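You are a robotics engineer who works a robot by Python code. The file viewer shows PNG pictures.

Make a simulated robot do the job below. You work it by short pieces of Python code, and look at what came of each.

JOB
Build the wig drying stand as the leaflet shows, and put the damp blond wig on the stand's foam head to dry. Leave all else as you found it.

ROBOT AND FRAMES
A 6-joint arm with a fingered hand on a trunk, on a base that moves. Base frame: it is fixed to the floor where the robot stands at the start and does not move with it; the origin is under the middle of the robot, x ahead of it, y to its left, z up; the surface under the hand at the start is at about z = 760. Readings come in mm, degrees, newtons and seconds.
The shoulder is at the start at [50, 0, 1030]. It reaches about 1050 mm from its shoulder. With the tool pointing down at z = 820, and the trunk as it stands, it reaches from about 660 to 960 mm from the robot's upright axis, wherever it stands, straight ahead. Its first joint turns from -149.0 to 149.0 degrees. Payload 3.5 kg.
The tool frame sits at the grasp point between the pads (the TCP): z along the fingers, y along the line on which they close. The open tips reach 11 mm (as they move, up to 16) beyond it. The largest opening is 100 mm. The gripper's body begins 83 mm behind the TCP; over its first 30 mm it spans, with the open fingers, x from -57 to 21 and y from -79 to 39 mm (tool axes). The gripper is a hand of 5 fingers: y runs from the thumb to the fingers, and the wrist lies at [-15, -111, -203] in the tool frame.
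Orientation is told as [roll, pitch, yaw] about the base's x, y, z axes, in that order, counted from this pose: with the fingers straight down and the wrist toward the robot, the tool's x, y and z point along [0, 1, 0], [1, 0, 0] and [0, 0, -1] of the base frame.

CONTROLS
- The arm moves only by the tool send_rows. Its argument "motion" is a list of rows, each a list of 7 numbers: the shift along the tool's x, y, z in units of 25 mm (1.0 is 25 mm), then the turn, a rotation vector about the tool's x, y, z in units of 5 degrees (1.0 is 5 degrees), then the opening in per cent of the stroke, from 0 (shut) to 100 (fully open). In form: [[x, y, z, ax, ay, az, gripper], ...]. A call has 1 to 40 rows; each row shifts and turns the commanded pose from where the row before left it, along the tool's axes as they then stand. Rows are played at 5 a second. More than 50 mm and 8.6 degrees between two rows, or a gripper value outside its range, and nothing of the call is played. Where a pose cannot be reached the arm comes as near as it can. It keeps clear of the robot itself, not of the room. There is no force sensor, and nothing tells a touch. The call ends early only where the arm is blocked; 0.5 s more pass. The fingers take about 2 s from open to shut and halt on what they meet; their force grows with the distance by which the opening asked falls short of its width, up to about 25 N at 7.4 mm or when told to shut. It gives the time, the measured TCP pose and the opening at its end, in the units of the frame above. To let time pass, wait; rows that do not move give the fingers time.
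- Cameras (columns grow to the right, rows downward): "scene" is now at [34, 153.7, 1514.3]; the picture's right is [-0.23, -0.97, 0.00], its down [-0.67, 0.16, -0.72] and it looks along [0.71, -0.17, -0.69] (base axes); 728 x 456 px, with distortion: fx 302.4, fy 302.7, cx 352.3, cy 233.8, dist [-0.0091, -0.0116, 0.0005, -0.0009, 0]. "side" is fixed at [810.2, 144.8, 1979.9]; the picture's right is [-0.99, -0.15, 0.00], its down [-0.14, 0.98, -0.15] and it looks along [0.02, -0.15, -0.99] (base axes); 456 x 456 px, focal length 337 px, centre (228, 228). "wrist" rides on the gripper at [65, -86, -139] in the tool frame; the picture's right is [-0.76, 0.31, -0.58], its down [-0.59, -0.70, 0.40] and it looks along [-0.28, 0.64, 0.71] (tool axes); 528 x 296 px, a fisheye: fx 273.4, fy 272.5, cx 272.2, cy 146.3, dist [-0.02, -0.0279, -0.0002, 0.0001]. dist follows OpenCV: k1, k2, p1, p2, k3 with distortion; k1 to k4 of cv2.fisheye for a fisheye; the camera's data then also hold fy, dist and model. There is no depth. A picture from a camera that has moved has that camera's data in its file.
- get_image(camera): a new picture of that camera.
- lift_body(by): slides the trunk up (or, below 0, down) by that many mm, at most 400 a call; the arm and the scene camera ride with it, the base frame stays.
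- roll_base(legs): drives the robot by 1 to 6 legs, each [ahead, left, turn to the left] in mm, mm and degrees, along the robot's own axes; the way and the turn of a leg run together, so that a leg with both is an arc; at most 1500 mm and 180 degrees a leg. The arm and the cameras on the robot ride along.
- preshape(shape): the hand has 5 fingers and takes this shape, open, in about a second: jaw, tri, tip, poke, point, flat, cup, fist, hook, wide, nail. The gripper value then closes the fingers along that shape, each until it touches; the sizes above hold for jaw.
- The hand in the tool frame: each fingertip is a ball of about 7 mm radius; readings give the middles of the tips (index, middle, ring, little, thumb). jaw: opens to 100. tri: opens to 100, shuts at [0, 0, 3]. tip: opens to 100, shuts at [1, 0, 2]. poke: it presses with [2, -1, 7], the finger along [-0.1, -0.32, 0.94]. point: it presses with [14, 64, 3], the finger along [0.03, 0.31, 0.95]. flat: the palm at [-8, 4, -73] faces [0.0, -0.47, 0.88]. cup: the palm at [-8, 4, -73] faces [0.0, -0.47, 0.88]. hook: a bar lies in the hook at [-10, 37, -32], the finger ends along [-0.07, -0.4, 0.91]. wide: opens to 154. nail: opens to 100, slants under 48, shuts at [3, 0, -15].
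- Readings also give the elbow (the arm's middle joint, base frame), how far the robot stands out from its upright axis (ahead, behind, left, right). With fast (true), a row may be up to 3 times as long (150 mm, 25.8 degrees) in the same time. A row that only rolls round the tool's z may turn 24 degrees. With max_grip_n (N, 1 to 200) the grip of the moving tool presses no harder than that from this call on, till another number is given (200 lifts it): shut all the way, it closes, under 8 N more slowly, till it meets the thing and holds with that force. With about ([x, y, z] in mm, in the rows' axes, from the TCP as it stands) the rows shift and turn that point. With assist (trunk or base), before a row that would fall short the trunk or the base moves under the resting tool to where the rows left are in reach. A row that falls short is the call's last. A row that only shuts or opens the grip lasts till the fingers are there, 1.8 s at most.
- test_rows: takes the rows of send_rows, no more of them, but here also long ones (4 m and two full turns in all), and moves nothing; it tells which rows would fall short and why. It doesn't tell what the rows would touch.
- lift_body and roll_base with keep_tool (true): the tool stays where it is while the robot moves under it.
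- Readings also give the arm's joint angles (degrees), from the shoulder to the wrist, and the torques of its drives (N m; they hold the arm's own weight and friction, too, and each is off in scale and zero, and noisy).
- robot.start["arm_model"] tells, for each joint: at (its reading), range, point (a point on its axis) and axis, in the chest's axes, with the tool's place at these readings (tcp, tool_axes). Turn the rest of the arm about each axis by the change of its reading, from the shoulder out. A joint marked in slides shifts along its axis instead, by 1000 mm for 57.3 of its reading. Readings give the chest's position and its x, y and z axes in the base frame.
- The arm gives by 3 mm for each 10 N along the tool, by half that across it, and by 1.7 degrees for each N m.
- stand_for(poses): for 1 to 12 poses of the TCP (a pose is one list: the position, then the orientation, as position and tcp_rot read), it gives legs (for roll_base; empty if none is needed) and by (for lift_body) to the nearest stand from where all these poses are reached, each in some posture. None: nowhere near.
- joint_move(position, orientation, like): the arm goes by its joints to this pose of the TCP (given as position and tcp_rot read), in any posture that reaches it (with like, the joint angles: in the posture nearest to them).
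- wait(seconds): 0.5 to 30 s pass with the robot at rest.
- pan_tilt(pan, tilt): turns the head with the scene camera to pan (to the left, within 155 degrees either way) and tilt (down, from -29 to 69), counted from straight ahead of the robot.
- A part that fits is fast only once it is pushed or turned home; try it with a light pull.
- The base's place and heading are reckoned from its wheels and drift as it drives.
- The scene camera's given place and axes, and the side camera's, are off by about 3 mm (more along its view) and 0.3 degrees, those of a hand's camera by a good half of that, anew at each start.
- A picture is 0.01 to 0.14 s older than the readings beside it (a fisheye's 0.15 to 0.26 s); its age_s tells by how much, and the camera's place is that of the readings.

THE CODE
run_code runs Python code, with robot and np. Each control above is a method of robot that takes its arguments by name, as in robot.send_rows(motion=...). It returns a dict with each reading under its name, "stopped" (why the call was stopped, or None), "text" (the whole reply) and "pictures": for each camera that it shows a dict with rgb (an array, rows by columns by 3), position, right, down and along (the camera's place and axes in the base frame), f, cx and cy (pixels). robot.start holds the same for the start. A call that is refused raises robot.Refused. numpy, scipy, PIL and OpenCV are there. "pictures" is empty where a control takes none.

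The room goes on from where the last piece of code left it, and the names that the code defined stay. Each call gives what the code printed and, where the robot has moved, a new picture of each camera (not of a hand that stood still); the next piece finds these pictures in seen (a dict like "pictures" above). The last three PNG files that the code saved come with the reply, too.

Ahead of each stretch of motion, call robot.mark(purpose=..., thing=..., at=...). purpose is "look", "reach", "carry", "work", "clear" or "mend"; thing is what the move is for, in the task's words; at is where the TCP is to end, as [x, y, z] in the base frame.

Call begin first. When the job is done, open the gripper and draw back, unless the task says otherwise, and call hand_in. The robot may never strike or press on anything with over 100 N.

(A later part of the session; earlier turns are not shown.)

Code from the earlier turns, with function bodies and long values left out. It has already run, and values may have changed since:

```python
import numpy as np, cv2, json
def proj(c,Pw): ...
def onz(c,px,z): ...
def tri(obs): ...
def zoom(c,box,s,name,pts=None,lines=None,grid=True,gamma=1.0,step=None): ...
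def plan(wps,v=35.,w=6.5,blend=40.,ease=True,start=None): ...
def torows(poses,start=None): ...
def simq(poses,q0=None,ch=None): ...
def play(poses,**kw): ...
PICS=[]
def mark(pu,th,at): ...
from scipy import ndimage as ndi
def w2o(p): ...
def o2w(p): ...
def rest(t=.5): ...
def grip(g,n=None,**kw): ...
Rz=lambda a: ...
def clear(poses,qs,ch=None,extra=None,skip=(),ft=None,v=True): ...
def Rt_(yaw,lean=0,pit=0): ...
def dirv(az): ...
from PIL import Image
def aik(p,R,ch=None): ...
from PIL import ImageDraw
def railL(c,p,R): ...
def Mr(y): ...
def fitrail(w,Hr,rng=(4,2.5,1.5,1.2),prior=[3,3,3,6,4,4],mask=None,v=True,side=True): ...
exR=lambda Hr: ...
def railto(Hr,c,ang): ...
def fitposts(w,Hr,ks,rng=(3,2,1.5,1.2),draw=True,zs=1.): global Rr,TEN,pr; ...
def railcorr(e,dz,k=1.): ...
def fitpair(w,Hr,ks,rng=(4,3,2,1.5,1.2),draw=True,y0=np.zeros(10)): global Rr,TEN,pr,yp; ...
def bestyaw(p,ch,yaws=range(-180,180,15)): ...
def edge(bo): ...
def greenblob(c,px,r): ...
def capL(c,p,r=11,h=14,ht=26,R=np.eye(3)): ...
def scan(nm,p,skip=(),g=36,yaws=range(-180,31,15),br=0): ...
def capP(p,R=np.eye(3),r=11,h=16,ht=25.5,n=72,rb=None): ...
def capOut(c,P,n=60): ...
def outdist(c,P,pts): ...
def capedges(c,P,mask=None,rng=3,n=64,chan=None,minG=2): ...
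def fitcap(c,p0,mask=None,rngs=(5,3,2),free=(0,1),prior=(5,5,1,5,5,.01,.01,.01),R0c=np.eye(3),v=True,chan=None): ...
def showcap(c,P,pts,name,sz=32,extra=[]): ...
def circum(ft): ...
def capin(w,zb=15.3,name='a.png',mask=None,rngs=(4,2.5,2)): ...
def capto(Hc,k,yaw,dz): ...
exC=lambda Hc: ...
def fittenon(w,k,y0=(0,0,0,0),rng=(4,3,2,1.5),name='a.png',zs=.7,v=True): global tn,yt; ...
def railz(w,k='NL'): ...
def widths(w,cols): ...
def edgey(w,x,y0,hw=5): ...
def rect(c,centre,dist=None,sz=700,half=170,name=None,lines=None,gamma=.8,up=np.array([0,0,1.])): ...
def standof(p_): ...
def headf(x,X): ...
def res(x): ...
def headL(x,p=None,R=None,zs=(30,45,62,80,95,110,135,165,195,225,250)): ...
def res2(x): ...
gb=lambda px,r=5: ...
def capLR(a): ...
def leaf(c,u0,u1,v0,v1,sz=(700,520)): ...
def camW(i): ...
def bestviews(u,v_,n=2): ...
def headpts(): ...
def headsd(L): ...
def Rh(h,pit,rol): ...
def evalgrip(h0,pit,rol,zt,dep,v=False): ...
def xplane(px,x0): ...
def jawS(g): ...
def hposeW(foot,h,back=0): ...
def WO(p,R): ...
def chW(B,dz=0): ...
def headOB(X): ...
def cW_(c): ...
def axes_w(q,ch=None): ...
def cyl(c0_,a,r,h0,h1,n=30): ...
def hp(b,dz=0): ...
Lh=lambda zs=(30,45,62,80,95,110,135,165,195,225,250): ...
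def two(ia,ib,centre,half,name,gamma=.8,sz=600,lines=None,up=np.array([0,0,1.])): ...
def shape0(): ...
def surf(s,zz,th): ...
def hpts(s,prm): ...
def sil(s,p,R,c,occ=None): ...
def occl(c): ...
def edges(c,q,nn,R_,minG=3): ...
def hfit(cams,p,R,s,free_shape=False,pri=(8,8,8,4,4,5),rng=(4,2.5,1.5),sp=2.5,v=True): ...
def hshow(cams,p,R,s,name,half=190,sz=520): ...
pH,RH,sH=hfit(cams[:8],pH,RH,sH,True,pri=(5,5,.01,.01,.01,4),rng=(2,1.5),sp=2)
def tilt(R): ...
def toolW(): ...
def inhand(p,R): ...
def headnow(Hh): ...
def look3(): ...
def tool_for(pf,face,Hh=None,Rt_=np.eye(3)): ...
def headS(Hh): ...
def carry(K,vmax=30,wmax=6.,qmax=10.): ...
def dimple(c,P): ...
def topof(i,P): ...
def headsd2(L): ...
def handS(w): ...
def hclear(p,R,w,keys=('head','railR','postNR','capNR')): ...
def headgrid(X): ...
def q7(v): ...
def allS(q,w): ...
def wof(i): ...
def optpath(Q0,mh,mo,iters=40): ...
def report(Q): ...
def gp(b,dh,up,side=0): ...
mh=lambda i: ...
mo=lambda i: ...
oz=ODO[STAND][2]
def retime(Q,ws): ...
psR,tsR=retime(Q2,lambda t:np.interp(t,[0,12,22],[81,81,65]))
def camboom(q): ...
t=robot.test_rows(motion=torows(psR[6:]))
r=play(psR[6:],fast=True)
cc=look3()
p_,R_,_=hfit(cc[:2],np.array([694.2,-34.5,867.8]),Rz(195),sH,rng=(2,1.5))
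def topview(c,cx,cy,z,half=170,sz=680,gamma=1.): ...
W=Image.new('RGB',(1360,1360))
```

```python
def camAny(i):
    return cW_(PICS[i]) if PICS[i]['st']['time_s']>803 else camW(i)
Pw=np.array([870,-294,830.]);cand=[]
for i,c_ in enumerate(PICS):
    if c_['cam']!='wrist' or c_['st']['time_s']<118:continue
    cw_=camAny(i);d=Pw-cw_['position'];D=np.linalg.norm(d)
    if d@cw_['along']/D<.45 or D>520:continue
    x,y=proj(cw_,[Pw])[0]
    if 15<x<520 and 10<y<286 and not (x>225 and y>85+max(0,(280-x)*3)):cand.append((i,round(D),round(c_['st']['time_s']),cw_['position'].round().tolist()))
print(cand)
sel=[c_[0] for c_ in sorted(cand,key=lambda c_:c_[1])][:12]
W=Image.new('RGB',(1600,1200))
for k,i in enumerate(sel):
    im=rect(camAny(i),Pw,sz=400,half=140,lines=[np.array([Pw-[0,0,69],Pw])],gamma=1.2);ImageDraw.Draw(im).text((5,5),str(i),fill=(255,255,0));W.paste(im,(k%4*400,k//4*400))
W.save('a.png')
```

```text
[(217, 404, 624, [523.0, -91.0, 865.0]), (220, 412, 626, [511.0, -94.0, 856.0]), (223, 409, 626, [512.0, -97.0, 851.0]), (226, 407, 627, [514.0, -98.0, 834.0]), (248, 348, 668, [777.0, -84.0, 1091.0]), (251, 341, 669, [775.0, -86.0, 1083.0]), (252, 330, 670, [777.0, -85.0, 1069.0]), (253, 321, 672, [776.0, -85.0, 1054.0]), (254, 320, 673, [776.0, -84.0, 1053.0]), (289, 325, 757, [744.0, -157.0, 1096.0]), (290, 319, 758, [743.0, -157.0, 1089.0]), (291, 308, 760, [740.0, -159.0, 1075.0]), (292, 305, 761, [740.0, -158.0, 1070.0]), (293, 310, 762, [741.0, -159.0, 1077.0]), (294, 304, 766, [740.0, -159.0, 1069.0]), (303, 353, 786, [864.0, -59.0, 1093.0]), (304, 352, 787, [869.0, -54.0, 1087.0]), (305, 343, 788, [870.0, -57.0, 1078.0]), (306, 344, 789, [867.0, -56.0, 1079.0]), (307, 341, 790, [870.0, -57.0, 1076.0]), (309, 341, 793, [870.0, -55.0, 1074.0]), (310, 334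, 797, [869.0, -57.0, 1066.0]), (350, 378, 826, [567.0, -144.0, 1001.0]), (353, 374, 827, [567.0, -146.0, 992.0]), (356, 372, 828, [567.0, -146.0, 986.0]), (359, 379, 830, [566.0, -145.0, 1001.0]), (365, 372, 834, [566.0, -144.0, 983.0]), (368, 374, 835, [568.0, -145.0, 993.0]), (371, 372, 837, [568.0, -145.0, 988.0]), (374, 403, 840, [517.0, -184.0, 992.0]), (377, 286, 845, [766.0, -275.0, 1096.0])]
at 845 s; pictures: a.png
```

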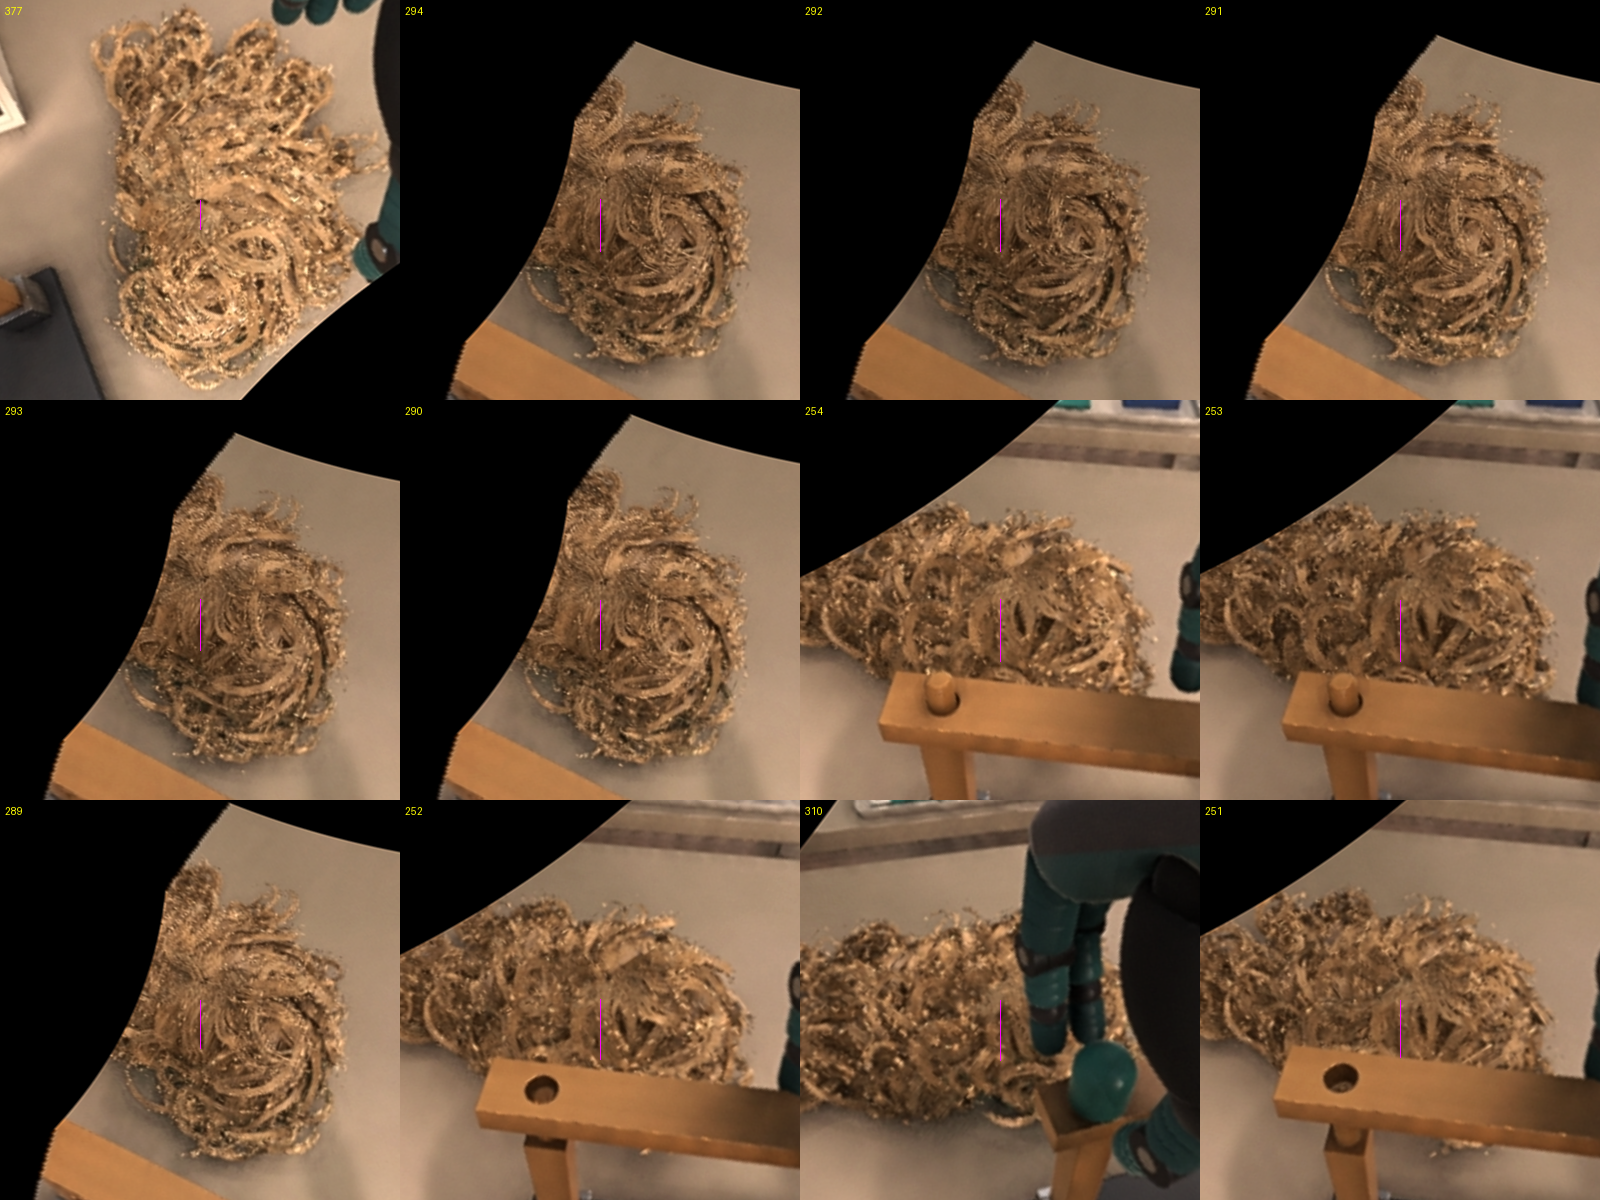

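```python
def unrect(c,centre,px,sz,half):
    o=np.array(c['position']);a=centre-o;a/=np.linalg.norm(a);r_=np.cross(a,[0,0,1.]);r_/=np.linalg.norm(r_);dn=np.cross(a,r_)
    return proj(c,[centre+(px[0]/sz*2-1)*half*r_+(px[1]/sz*2-1)*half*dn])[0]
obs=[(cc[2],(163,186))]+[(camAny(i),unrect(camAny(i),Pw,px,400,140)) for i,px in ((294,(207,179)),(292,(207,180)),(289,(207,176)),(254,(212,172)))]
print(tri(obs))
def gray_on(c,X,Y,z):
    q=proj(c,np.c_[X.ravel(),Y.ravel(),np.full(X.size,z)]).reshape(*X.shape,2).astype(np.float32);g=cv2.remap(ndi.gaussian_filter(c['rgb'].astype(np.float32).mean(2),.7),q[...,0],q[...,1],cv2.INTER_LINEAR);g=np.log(g+10);return g-ndi.gaussian_filter(g,5)
Yg,Xg=np.meshgrid(np.arange(-200,-430,-1.5),np.arange(1040,740,-1.5));zs=np.arange(765,905,3.)
def sweep(ref,others):
    sc=[]
    for z in zs:
        a=gray_on(ref,Xg,Yg,z);s_=0
        for o_ in others:
            b=gray_on(o_,Xg,Yg,z);F=lambda v:ndi.gaussian_filter(v,7);s_=s_+F(a*b)/np.sqrt(F(a*a)*F(b*b)+1e-7)
        sc.append(s_/len(others))
    sc=np.array(sc);return zs[sc.argmax(0)],sc.max(0)
Z,Sc=sweep(cc[2],[camAny(i) for i in (294,289,292,251)])
print('    ',Yg[0,::10].astype(int))
for i in range(0,200,10):print(int(Xg[i,0]),' '.join('%4d'%z if s_>.2 else '   .' for z,s_ in zip(Z[i,::10],Sc[i,::10])))
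```

```text
(array([ 860. , -290.9,  862.9]), array([3.6, 0.7, 0.9, 3.8, 1. ]))
     [-200 -215 -230 -245 -260 -275 -290 -305 -320 -335 -350 -365 -380 -395 -410 -425]
1040    .    .    .    .    .    .    .    .    .    .    .    .    .    .    .    .
1025    .    .    .    .    .    .    .    .    .    .    .    .    .    .    .    .
1010    .    .    .    .    .    .    .    .    .    .    .    .    .  852    .  771
995    .    .    .    .    .    .    .    .    .    .    .    .    .    .    .  774
980    .    .    .    .    .    .    .    .    .    .    .    .    .    .  816  813
965    .    .    .    .    .    .    .    .    .    .    .    .    .    .  828  807
950    .    .    .    .    .    .    .    .    .    .    .    .    .    .    .  804
935    .    .    .    .    .    .    .    .    .    .    .    .    .    .    .  807
920    .    .    .    .    .    .    .    .    .    .    .    .  771  771  864  864
905    .    .    .    .    .    .    .    .    .    .    .    .  774  771  864  864
890    .    .    .    .    .    .    .    .    .    .    .    .    .  873  873    .
875    .    .    .    .    .    .    .    .    .    .    .    .    .  879  879    .
860    .    .    .    .    .    .  873    .    .    .    .    .    .    .    .    .
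845    .    .    .    .    .    .    .    .  780  783    .  867    .    .  864  855
830  795  798    .    .  867    .    .    .  783  783    .    .    .    .    .  783
815  777  801    .  870  870  873    .    .  798  798  804  804    .    .    .    .
800  777    .    .    .    .    .    .    .    .  801    .    .    .    .    .  861
785  780  795    .    .    .    .    .    .    .    .    .    .    .    .    .    .
770    .  777  774    .  813    .    .    .    .    .    .    .    .    .    .    .
755  819  819  816  771    .    .    .    .    .    .    .    .    .    .    .    .
at 845 s; pictures: none, as the robot has not moved
```

```python
YW=-4.
Rp=Rt_(YW-oz);pP=w2o(np.array([859,-295,822.]))
ps=plan([(pP+[-1,-4,75],Rp,58),(pP,Rp,58)],v=28,blend=35);qs,e=simq(ps);print(e.max(),qs[-1].round(0));clear([(p,R,90) for p,R,g in ps],qs)
mark('reach','wig',pP)
r=play(ps);print(r['fingertips'],r['joint torques'])
cc=look3();zoom(cc[2],(0,0,528,296),2.4,'a.png',pts=[[860,-291,z] for z in (863,840)],grid=False)
```

```text
6.550843516798341e-13 [ 28.  75.   0.  13.  21. -43. -36.]
clear {'wig': (-41, 6, 12), 'railR': (41, 6, 9)}
t 846.9 stop None pos [ 877.7 -250.3  822.8] rot [-0.1, 0.1, -0.1] w 70.9 | err [1.  0.2 0.8] [-0.1  0.1  0.2] q [27.9, 75.1, 0.0, 13.6, 21.1, -42.8, -35.8] base [87.3, 18.7, 3.2] chz 1208.7
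[[5.9, 45.1, 2.7], [-11.0, 44.2, 4.1], [-27.2, 49.4, -0.1], [-42.9, 48.0, -17.9], [0.9, -27.9, 4.4]] [0.71, 18.41, -0.8, -6.79, 0.43, 0.86, -0.08]
at 847 s; pictures: scene, wrist, side, a.png
```

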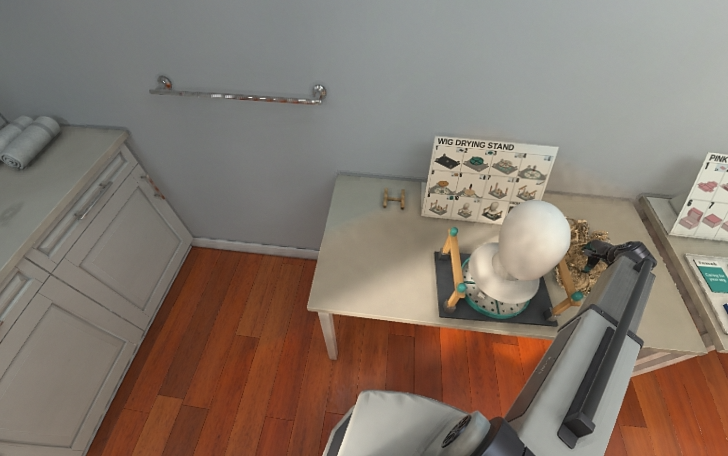

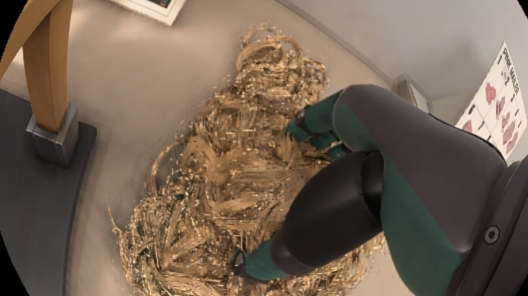

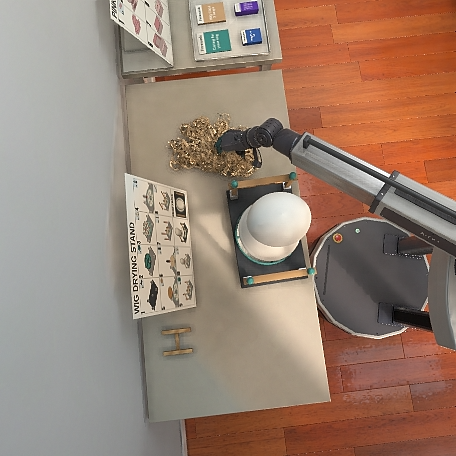

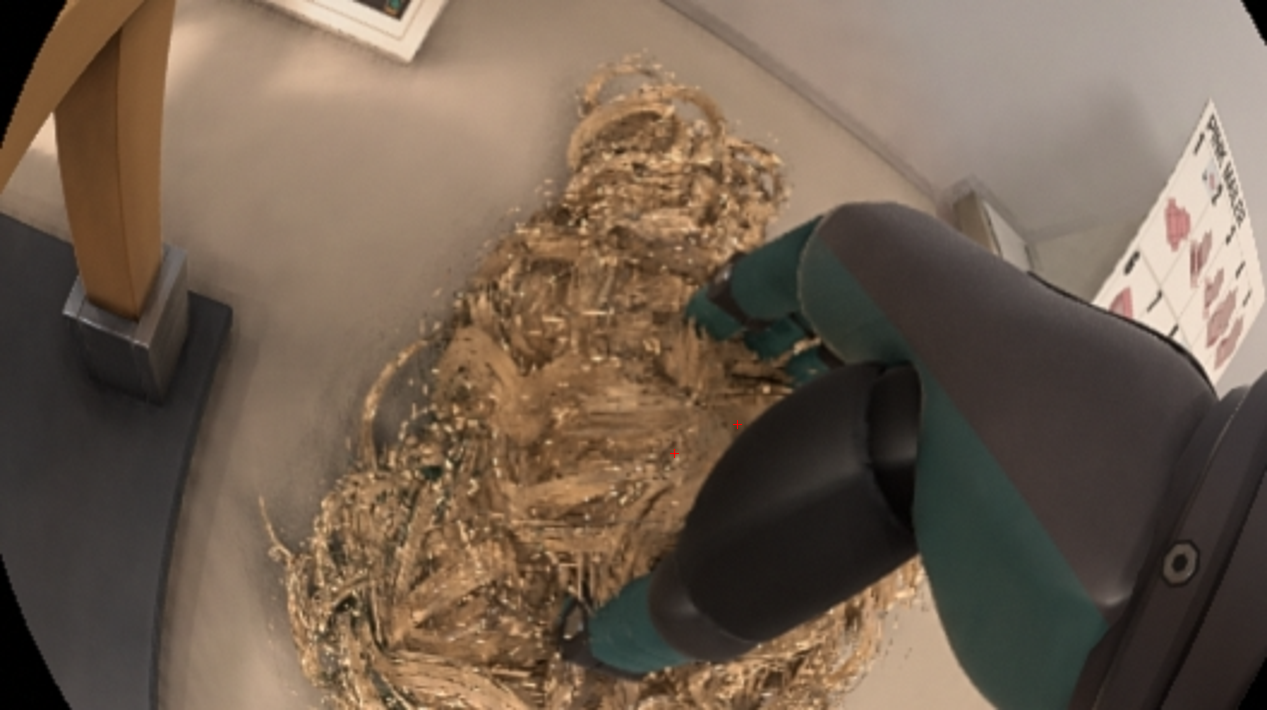

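```python
r=grip(0,10)
r=rest(1.5);print(r['fingertips'],r['joint torques'])
cc=look3();zoom(cc[2],(0,0,528,296),2.4,'a.png',grid=False)
```

```text
t 847.7 stop None pos [ 877.6 -250.5  822.8] rot [-0.1, 0.1, -0.2] w 57.0 | err [ 0.9 -0.   0.8] [-0.1  0.1  0.1] q [27.9, 75.1, 0.0, 13.6, 21.2, -42.7, -35.8] base [87.3, 18.7, 3.2] chz 1208.7
tips [[6.4, 33.7, 4.8], [-9.8, 32.3, 2.8], [-27.1, 33.9, 1.3], [-41.4, 35.8, -14.2], [1.5, -21.7, 1.7]]
t 849.2 stop None pos [ 877.7 -250.4  822.7] rot [-0.1, 0.1, -0.1] w 20.5 | err [1.  0.1 0.7] [-0.1  0.1  0.2] q [27.9, 75.1, 0.0, 13.6, 21.2, -42.7, -35.8] base [87.3, 18.7, 3.2] chz 1208.7
[[5.6, 18.0, 3.0], [-10.0, 14.5, 2.6], [-27.3, 16.4, -0.1], [-42.3, 17.6, -10.2], [2.1, -7.5, -1.0]] [0.53, 19.06, -0.88, -7.31, 0.33, 0.72, -0.05]
at 849 s; pictures: scene, wrist, side, a.png
```

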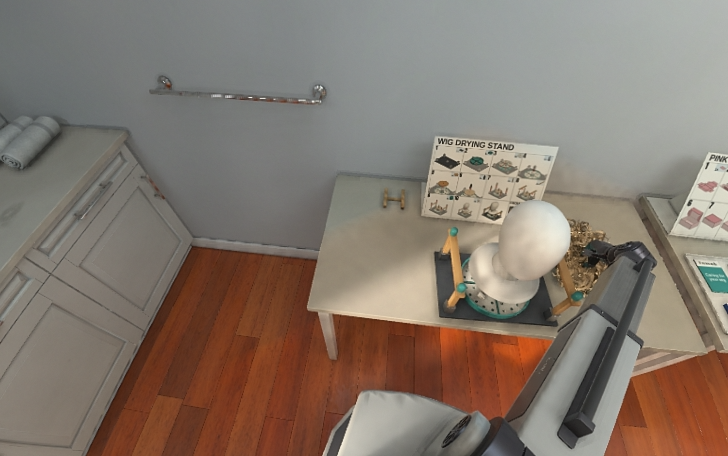

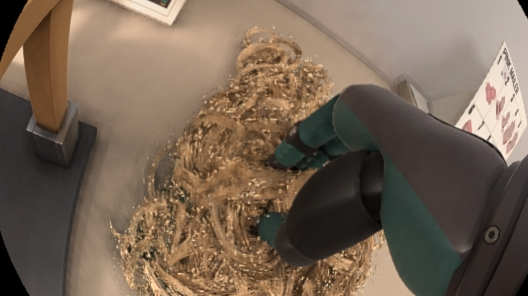

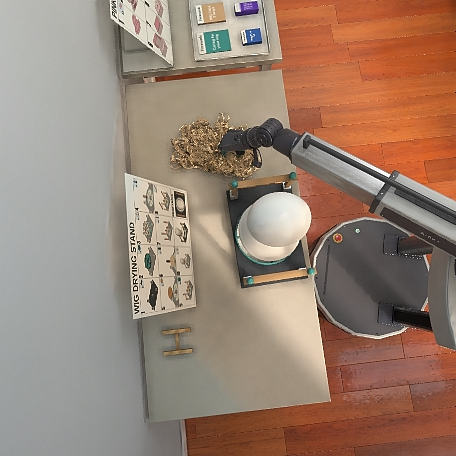

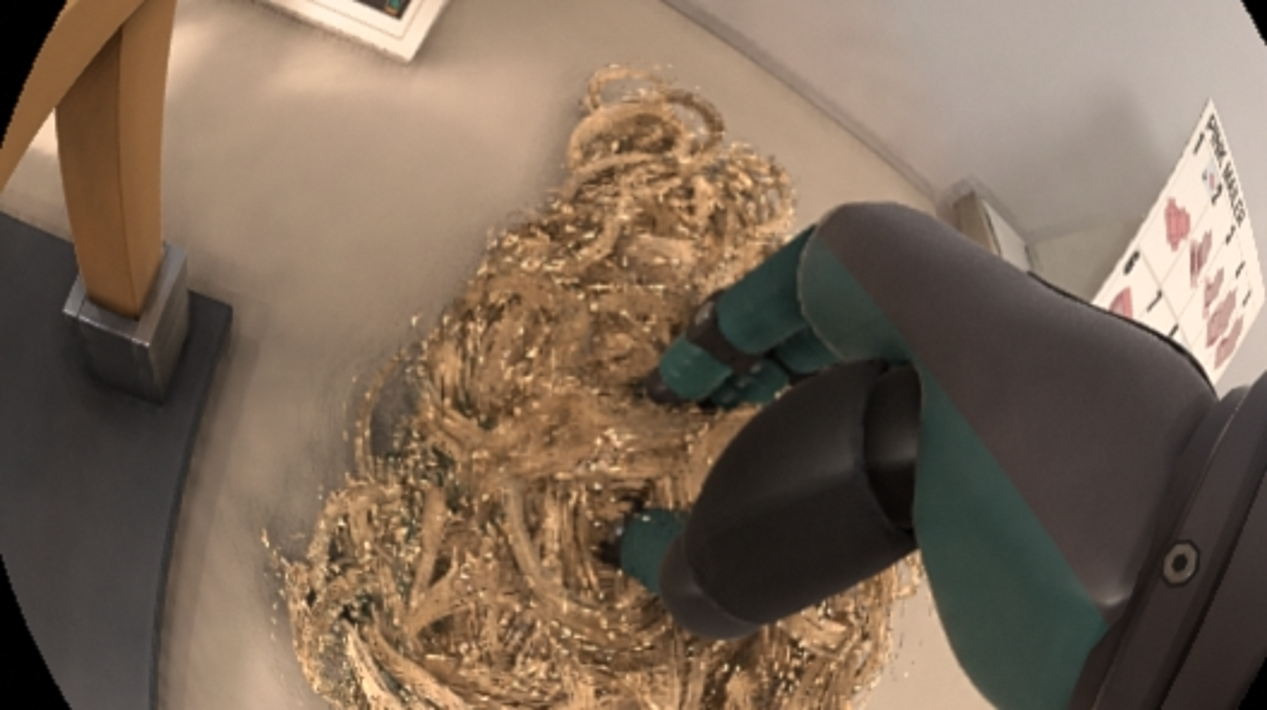

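```python
r=rest(1.0);print(r['fingertips'])
pL=w2o(np.array([866,-322,1060.]))
mark('carry','wig',w2o(np.array([696,-35,1160.])))
ps=plan([(pP+[2,-8,50],Rp,0),(pL,Rp,0)],v=26,blend=30);qs,e=simq(ps);print(e.max())
r=play(ps);print(r['fingertips'],r['joint torques'])
cc=look3();iH=len(PICS)-3
W=Image.new('RGB',(1500,750));pt=toolW()[0]
for k in (0,1):W.paste(rect(cc[k],pt-[0,0,90],sz=750,half=220,up=np.array([1.,0,0]) if k else np.array([0,0,1.]),lines=[np.array([pt,pt-[0,0,200]])]),(750*k,0))
W.save('a.png')
```

```text
t 850.4 stop None pos [ 877.7 -250.5  822.7] rot [-0.1, 0.1, -0.1] w 17.5 | err [ 1.  -0.   0.7] [-0.1  0.1  0.2] q [27.9, 75.1, 0.0, 13.6, 21.2, -42.7, -35.8] base [87.3, 18.7, 3.2] chz 1208.8
[[6.3, 17.4, 2.5], [-10.1, 14.6, 3.7], [-26.8, 12.3, 0.4], [-42.1, 14.1, -11.5], [2.4, -6.0, -0.1]]
5.815524758476084e-13
t 853.4 stop None pos [ 887.1 -278.  1059.7] rot [-0.1, 0.1, -0.1] w 16.7 | err [ 1.7 -1.  -0.3] [-0.1  0.1  0.2] q [29.6, 94.3, 0.0, 13.5, 17.4, -61.5, -29.9] base [87.3, 18.7, 3.2] chz 1208.8
[[6.1, 16.6, 3.1], [-10.7, 13.7, 4.5], [-27.2, 11.3, -0.2], [-42.1, 14.1, -11.5], [1.6, -7.5, -0.7]] [0.37, 20.57, -0.79, 1.03, 0.48, 0.96, -0.01]
at 853 s; pictures: scene, wrist, side, a.png
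```

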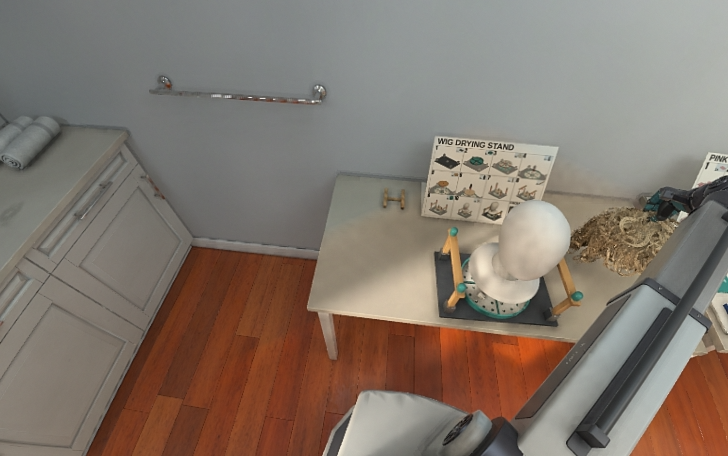

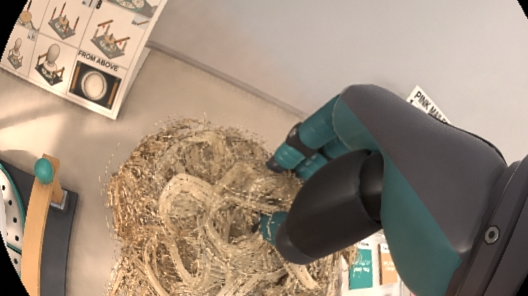

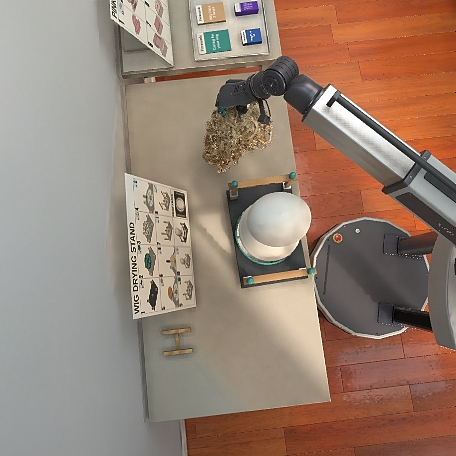

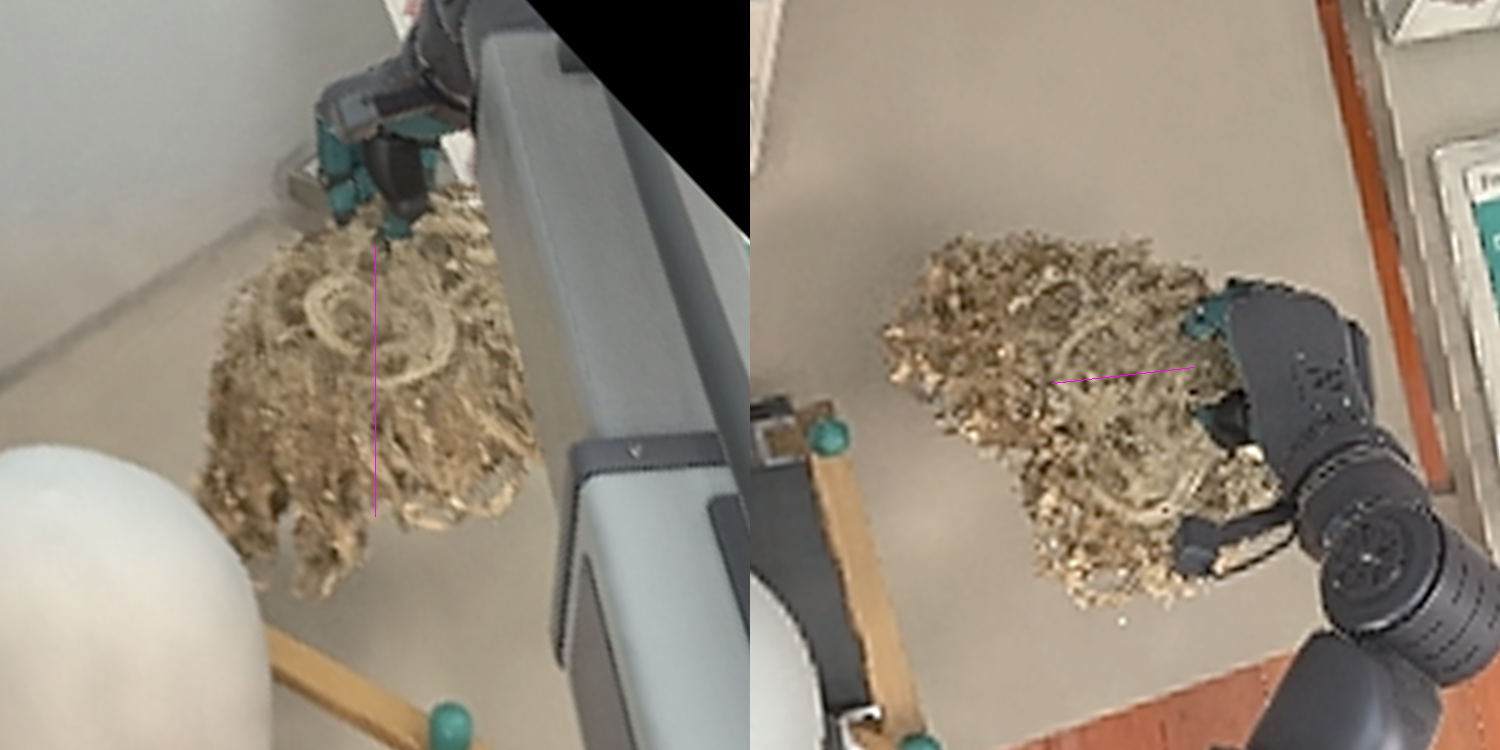

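```python
BK=16.;AP=np.array([697.,-35.5,0])
def wp(b,z,l=0,pit=0,yaw=BK):return w2o(AP+dirv(BK)*b+dirv(BK+90)*l+[0,0,z]),Rt_(yaw-oz,0,pit),0
wps=[(w2o(np.array([868,-310,1230.])),Rt_(-1-oz),0),(w2o(np.array([860,-130,1305.])),Rt_(10-oz),0),wp(135,1305)]
ps=plan(wps,v=34,blend=90);qs,e=simq(ps);print(len(ps),e.max(),qs[-1].round(0))
hair=np.array([(0,-30,z,95) for z in (90,)]+[(0,25,z,75) for z in (170,230)],float)
clear([(p,R,20) for p,R,g in ps],qs,extra=hair,skip=('wig',))
for b,z,pit in((70,1300,0),(40,1255,0),(30,1210,0),(5,1158,0),(-10,1158,0),(-10,1158,-5)):
    p,R,_=wp(b,z,0,pit);print(b,z,pit,aik(p,R)[1][0].round(1))
r=play(ps);print(r['fingertips'])
r=rest(.8)
cc=look3();iH=len(PICS)-3
def wigshow(name,half=240,down=100):
    W=Image.new('RGB',(1500,750));pt=toolW()[0]
    for k in (0,1):W.paste(rect(cc[k],pt-[0,0,down],sz=750,half=half,up=np.array([1.,0,0]) if k else np.array([0,0,1.]),lines=[np.array([pt,pt-[0,0,200]])]),(750*k,0))
    W.save(name)
wigshow('a.png')
```

```text
17 6.868258116602689e-13 [  6. 117.   0.  10.  13. -82. -20.]
clear {'table': (9, 0, 40), 'capFR': (44, 9, 40), 'head': (3, 15, 38)}
70 1300 0 [  8.9 119.    0.    7.2  14.8 -84.9 -22. ]
40 1255 0 [ 10.4 116.3   0.    4.6  15.7 -82.6 -24. ]
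30 1210 0 [ 10.9 112.4   0.    3.1  16.2 -79.  -25.6]
5 1158 0 [ 12.3 107.8   0.    0.9  17.3 -75.  -28.2]
-10 1158 0 [ 13.2 108.3   0.    0.2  17.7 -75.7 -28.9]
-10 1158 -5 [ 12.1 108.7   0.    1.2  14.8 -80.2 -27.3]
t 860.6 stop None pos [ 825.8   44.8 1305.9] rot [-0.2, 0.0, 19.8] w 16.7 | err [0.2 1.2 0.9] [-0.2 -0.1  0.1] q [6.3, 116.8, 0.0, 10.4, 13.4, -82.2, -20.4] base [87.3, 18.7, 3.2] chz 1208.9
[[5.4, 16.8, 3.3], [-11.3, 12.9, 4.5], [-27.2, 11.3, -0.2], [-42.1, 14.1, -11.5], [2.2, -6.5, -0.6]]
t 861.4 stop None pos [ 827.4   44.4 1304.5] rot [0.1, 0.0, 19.7] w 16.7 | err [ 1.8  0.8 -0.5] [0.1 0.  0. ] q [6.5, 116.8, 0.0, 10.5, 13.7, -82.2, -20.4] base [87.3, 18.7, 3.2] chz 1208.9
at 861 s; pictures: scene, wrist, side, a.png
```

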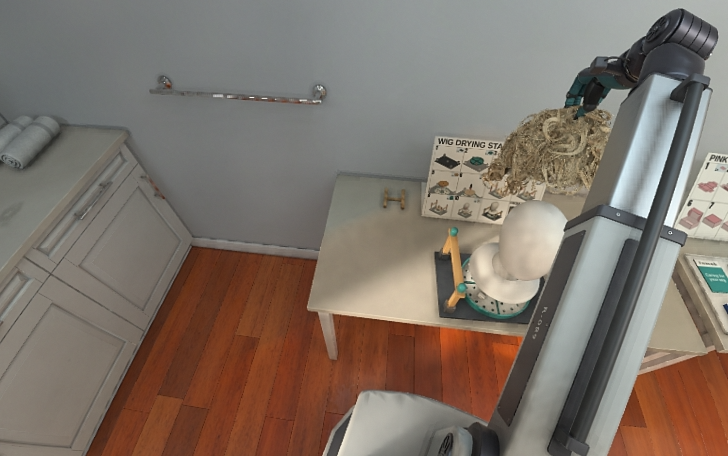

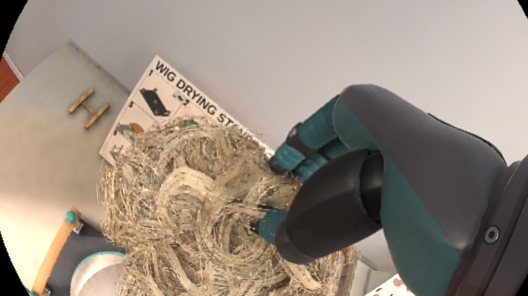

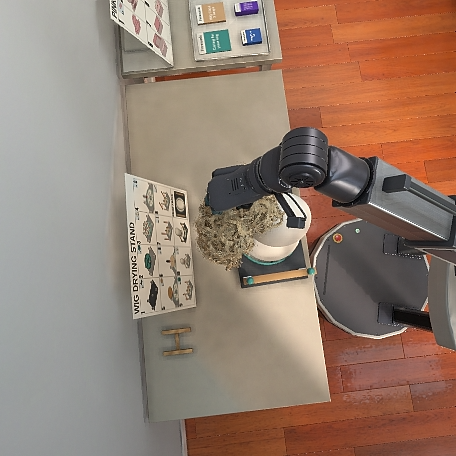

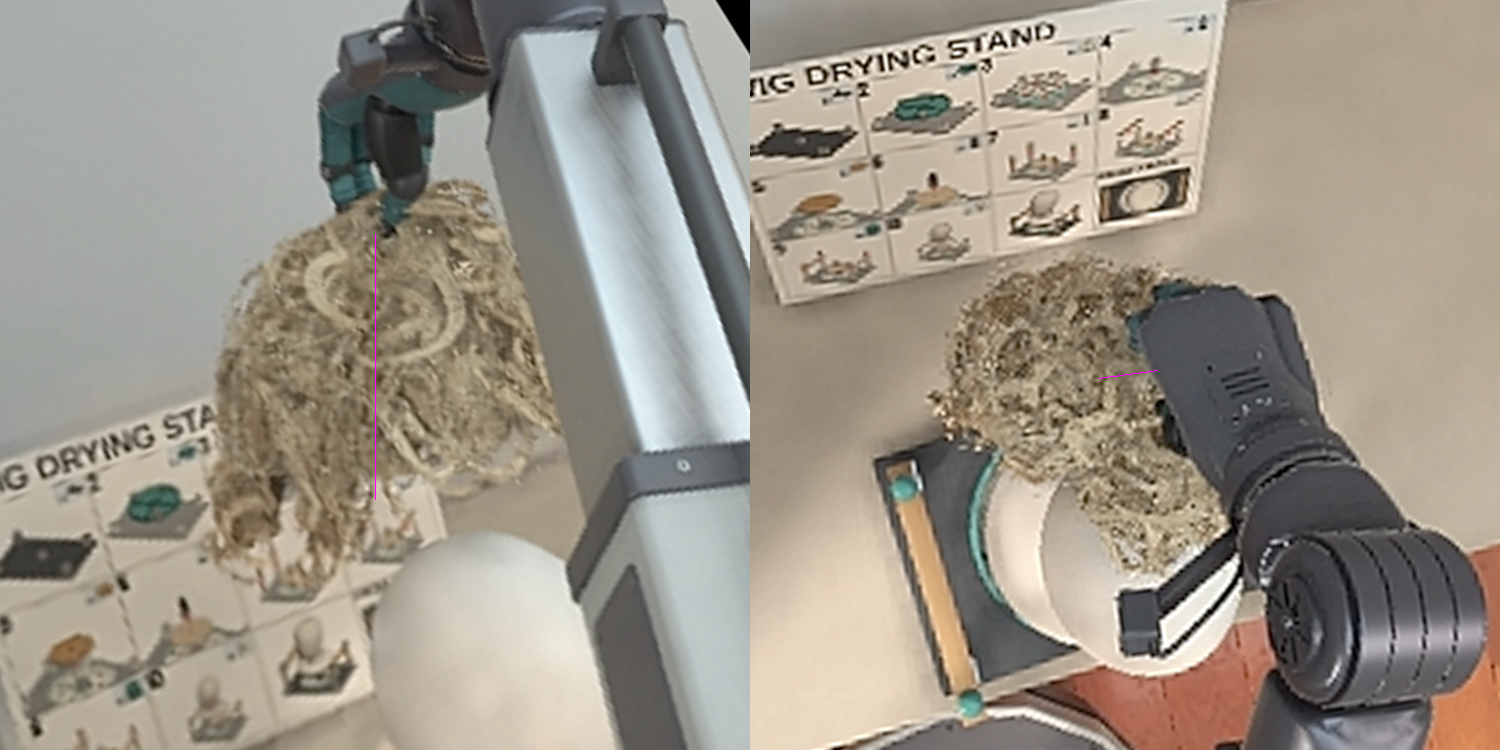

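```python
from PIL import ImageDraw
def rectpx(c,centre,P,sz,half,up):
    o=np.array(c['position']);a=centre-o;D=np.linalg.norm(a);a/=D;r_=np.cross(a,up);r_/=np.linalg.norm(r_);dn=np.cross(a,r_);l=P-o;k=D/(l@a)
    return np.c_[((l@r_)*k+half)/(2*half)*sz,((l@dn)*k+half)/(2*half)*sz]
def inpoly(q,poly):
    m=np.zeros((1400,1400),np.uint8);cv2.fillPoly(m,[np.array(poly,np.int32)+300],1);q=np.clip(np.round(q).astype(int)+300,0,1399);return m[q[:,1],q[:,0]]>0
i1=[i for i in range(len(PICS)) if PICS[i]['cam']=='scene' and abs(PICS[i]['st']['time_s']-853.4)<.2][0]
V=[(i1,90,220,[(470,185),(420,185),(345,215),(280,245),(225,300),(205,380),(205,460),(192,500),(240,570),(275,590),(305,602),(350,585),(370,520),(420,532),(500,520),(542,470),(750,470),(750,100),(470,100)],
 [(960,237),(1060,237),(1145,238),(1215,280),(1340,280),(1400,400),(1400,600),(1200,600),(1090,610),(1035,570),(1015,460),(950,440),(885,370),(880,335),(920,265)]),
 (iH,100,240,[(490,190),(440,178),(340,210),(275,240),(232,290),(213,370),(208,540),(225,575),(290,595),(345,580),(380,510),(440,498),(510,482),(555,435),(750,435),(750,100),(490,100)],
 [(1020,262),(1090,253),(1180,275),(1300,290),(1400,450),(1300,560),(1230,545),(1165,578),(1115,555),(1075,490),(1010,478),(950,440),(930,400),(945,330),(975,285)])]
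b_=np.arange(160,-180,-4.);l_=np.arange(170,-170,-4.);z_=np.arange(30,-330,-30.)
Zh,Bh,Lh_=np.meshgrid(z_,b_,l_,indexing='ij');ok=np.ones(Zh.size,bool)
for i,dn,half,pa,pb in V:
    st=PICS[i]['st'];pt=o2w(np.array(st['position']));yw=st['tcp_rot'][2]+oz;P=pt+np.c_[Bh.ravel(),Lh_.ravel(),Zh.ravel()]@Rz(yw).T
    ok&=inpoly(rectpx(cW_(PICS[i]),pt-[0,0,dn],P,750,half,np.array([0,0,1.])),pa)
    ok&=inpoly(rectpx(cW_(PICS[i+1]),pt-[0,0,dn],P,750,half,np.array([1.,0,0])),np.array(pb)-[750,0])
ok&=inpoly(proj(cW_(PICS[iH+2]),P),[(275,165),(250,135),(215,117),(170,118),(130,140),(103,170),(100,230),(122,255),(115,296),(60,700),(360,700),(358,250),(528,250),(528,100),(330,90)])
ok=ok.reshape(Zh.shape);W=Image.new('RGB',(4*344,3*344))
for k in range(12):
    im=Image.fromarray((ok[k]*200).astype(np.uint8)).resize((340,340),0).convert('RGB');d=ImageDraw.Draw(im);d.line([170,0,170,340],fill=(255,0,0));d.line([0,160,340,160],fill=(255,0,0));d.text((4,4),str(z_[k]),fill=(255,255,0));d.ellipse([170-74,160-84,170+74,160+91],outline=(0,160,255));W.paste(im,(k%4*344,k//4*344))
    if ok[k].any():print(z_[k],'back',Bh[k][ok[k]].min(),Bh[k][ok[k]].max(),'left',Lh_[k][ok[k]].min(),Lh_[k][ok[k]].max(),'mean',Bh[k][ok[k]].mean().round(),Lh_[k][ok[k]].mean().round())
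W.save('a.png')
rect(cc[0],toolW()[0]-[0,0,110],sz=1000,half=170,name='b.png',gamma=1.0)
```

```text
30.0 back -116.0 0.0 left -90.0 82.0 mean -60.0 -6.0
0.0 back -124.0 40.0 left -122.0 86.0 mean -39.0 -19.0
-30.0 back -124.0 56.0 left -134.0 94.0 mean -33.0 -20.0
-60.0 back -128.0 76.0 left -146.0 98.0 mean -29.0 -22.0
-90.0 back -128.0 80.0 left -158.0 106.0 mean -29.0 -26.0
-120.0 back -128.0 84.0 left -166.0 110.0 mean -21.0 -28.0
-150.0 back -100.0 84.0 left -166.0 114.0 mean -3.0 -26.0
-180.0 back -52.0 88.0 left -166.0 102.0 mean 14.0 -20.0
-210.0 back -32.0 92.0 left -166.0 90.0 mean 29.0 -17.0
-240.0 back -8.0 96.0 left -162.0 74.0 mean 46.0 -16.0
-270.0 back 20.0 100.0 left -142.0 58.0 mean 64.0 -2.0
-300.0 back 48.0 100.0 left -46.0 42.0 mean 77.0 2.0
at 861 s; pictures: a.png, b.png
```

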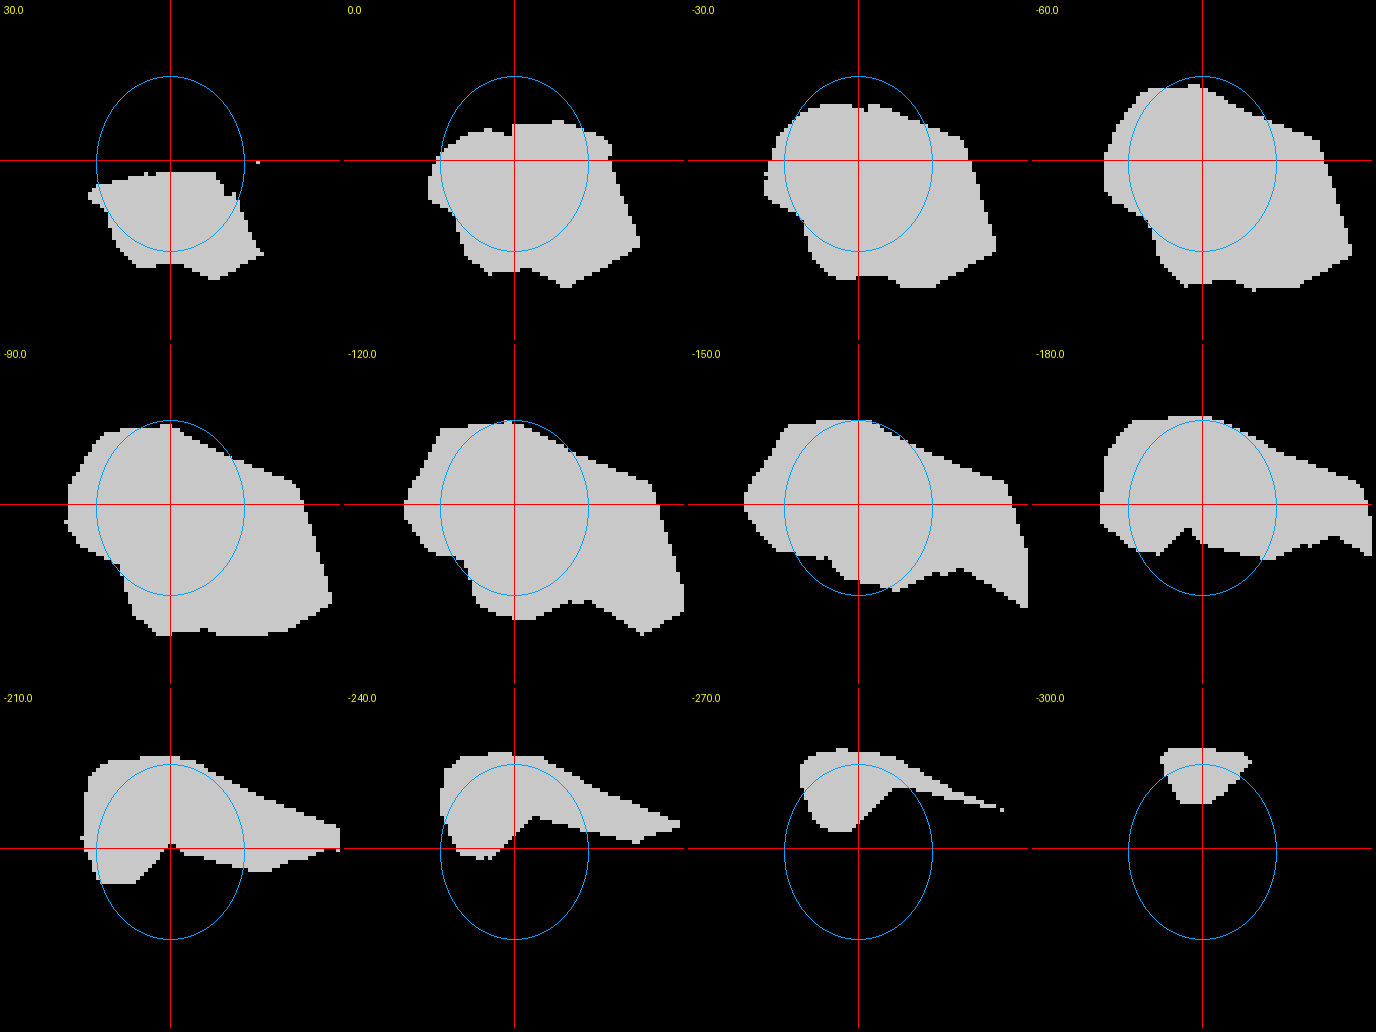

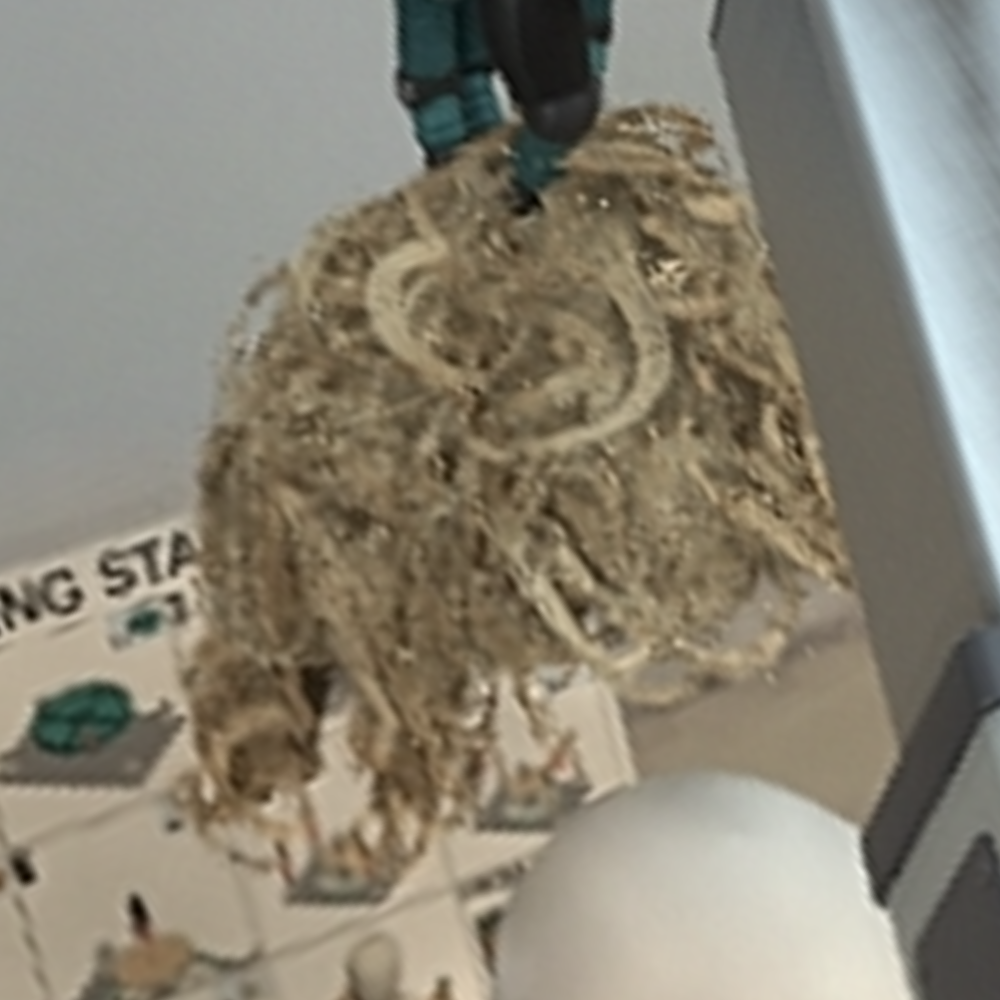

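```python
YW2=7.
def wp(b,z,l=4,pit=0,yaw=YW2,g=0):return w2o(AP+dirv(BK)*b+dirv(BK+90)*l+[0,0,z]),Rt_(yaw-oz,0,pit),g
mark('carry','wig',wp(5,1160)[0])
ps=plan([wp(42,1302),wp(34,1245)],v=18,blend=30);qs,e=simq(ps);print(len(ps),e.max(),qs[-1].round(0))
r=play(ps);print(r['fingertips'],r['joint torques'])
cc=look3();wigshow('a.png',down=110)
```

```text
10 6.562502811751489e-12 [  8. 116.   0.   4.  10. -80. -14.]
t 864.7 stop None pos [ 728.    11.3 1243.1] rot [0.0, -0.2, 10.8] w 16.7 | err [-1.2 -2.1 -1.9] [ 0.  -0.2  0.1] q [9.0, 116.0, 0.0, 3.6, 9.9, -80.2, -14.9] base [87.3, 18.7, 3.2] chz 1208.9
[[5.8, 16.0, 3.4], [-10.6, 14.4, 3.2], [-27.2, 11.3, -0.2], [-43.4, 12.6, -10.7], [0.3, -7.0, 0.1]] [0.54, 14.35, -0.87, 11.03, 0.35, 1.01, -0.04]
at 865 s; pictures: scene, wrist, side, a.png
```

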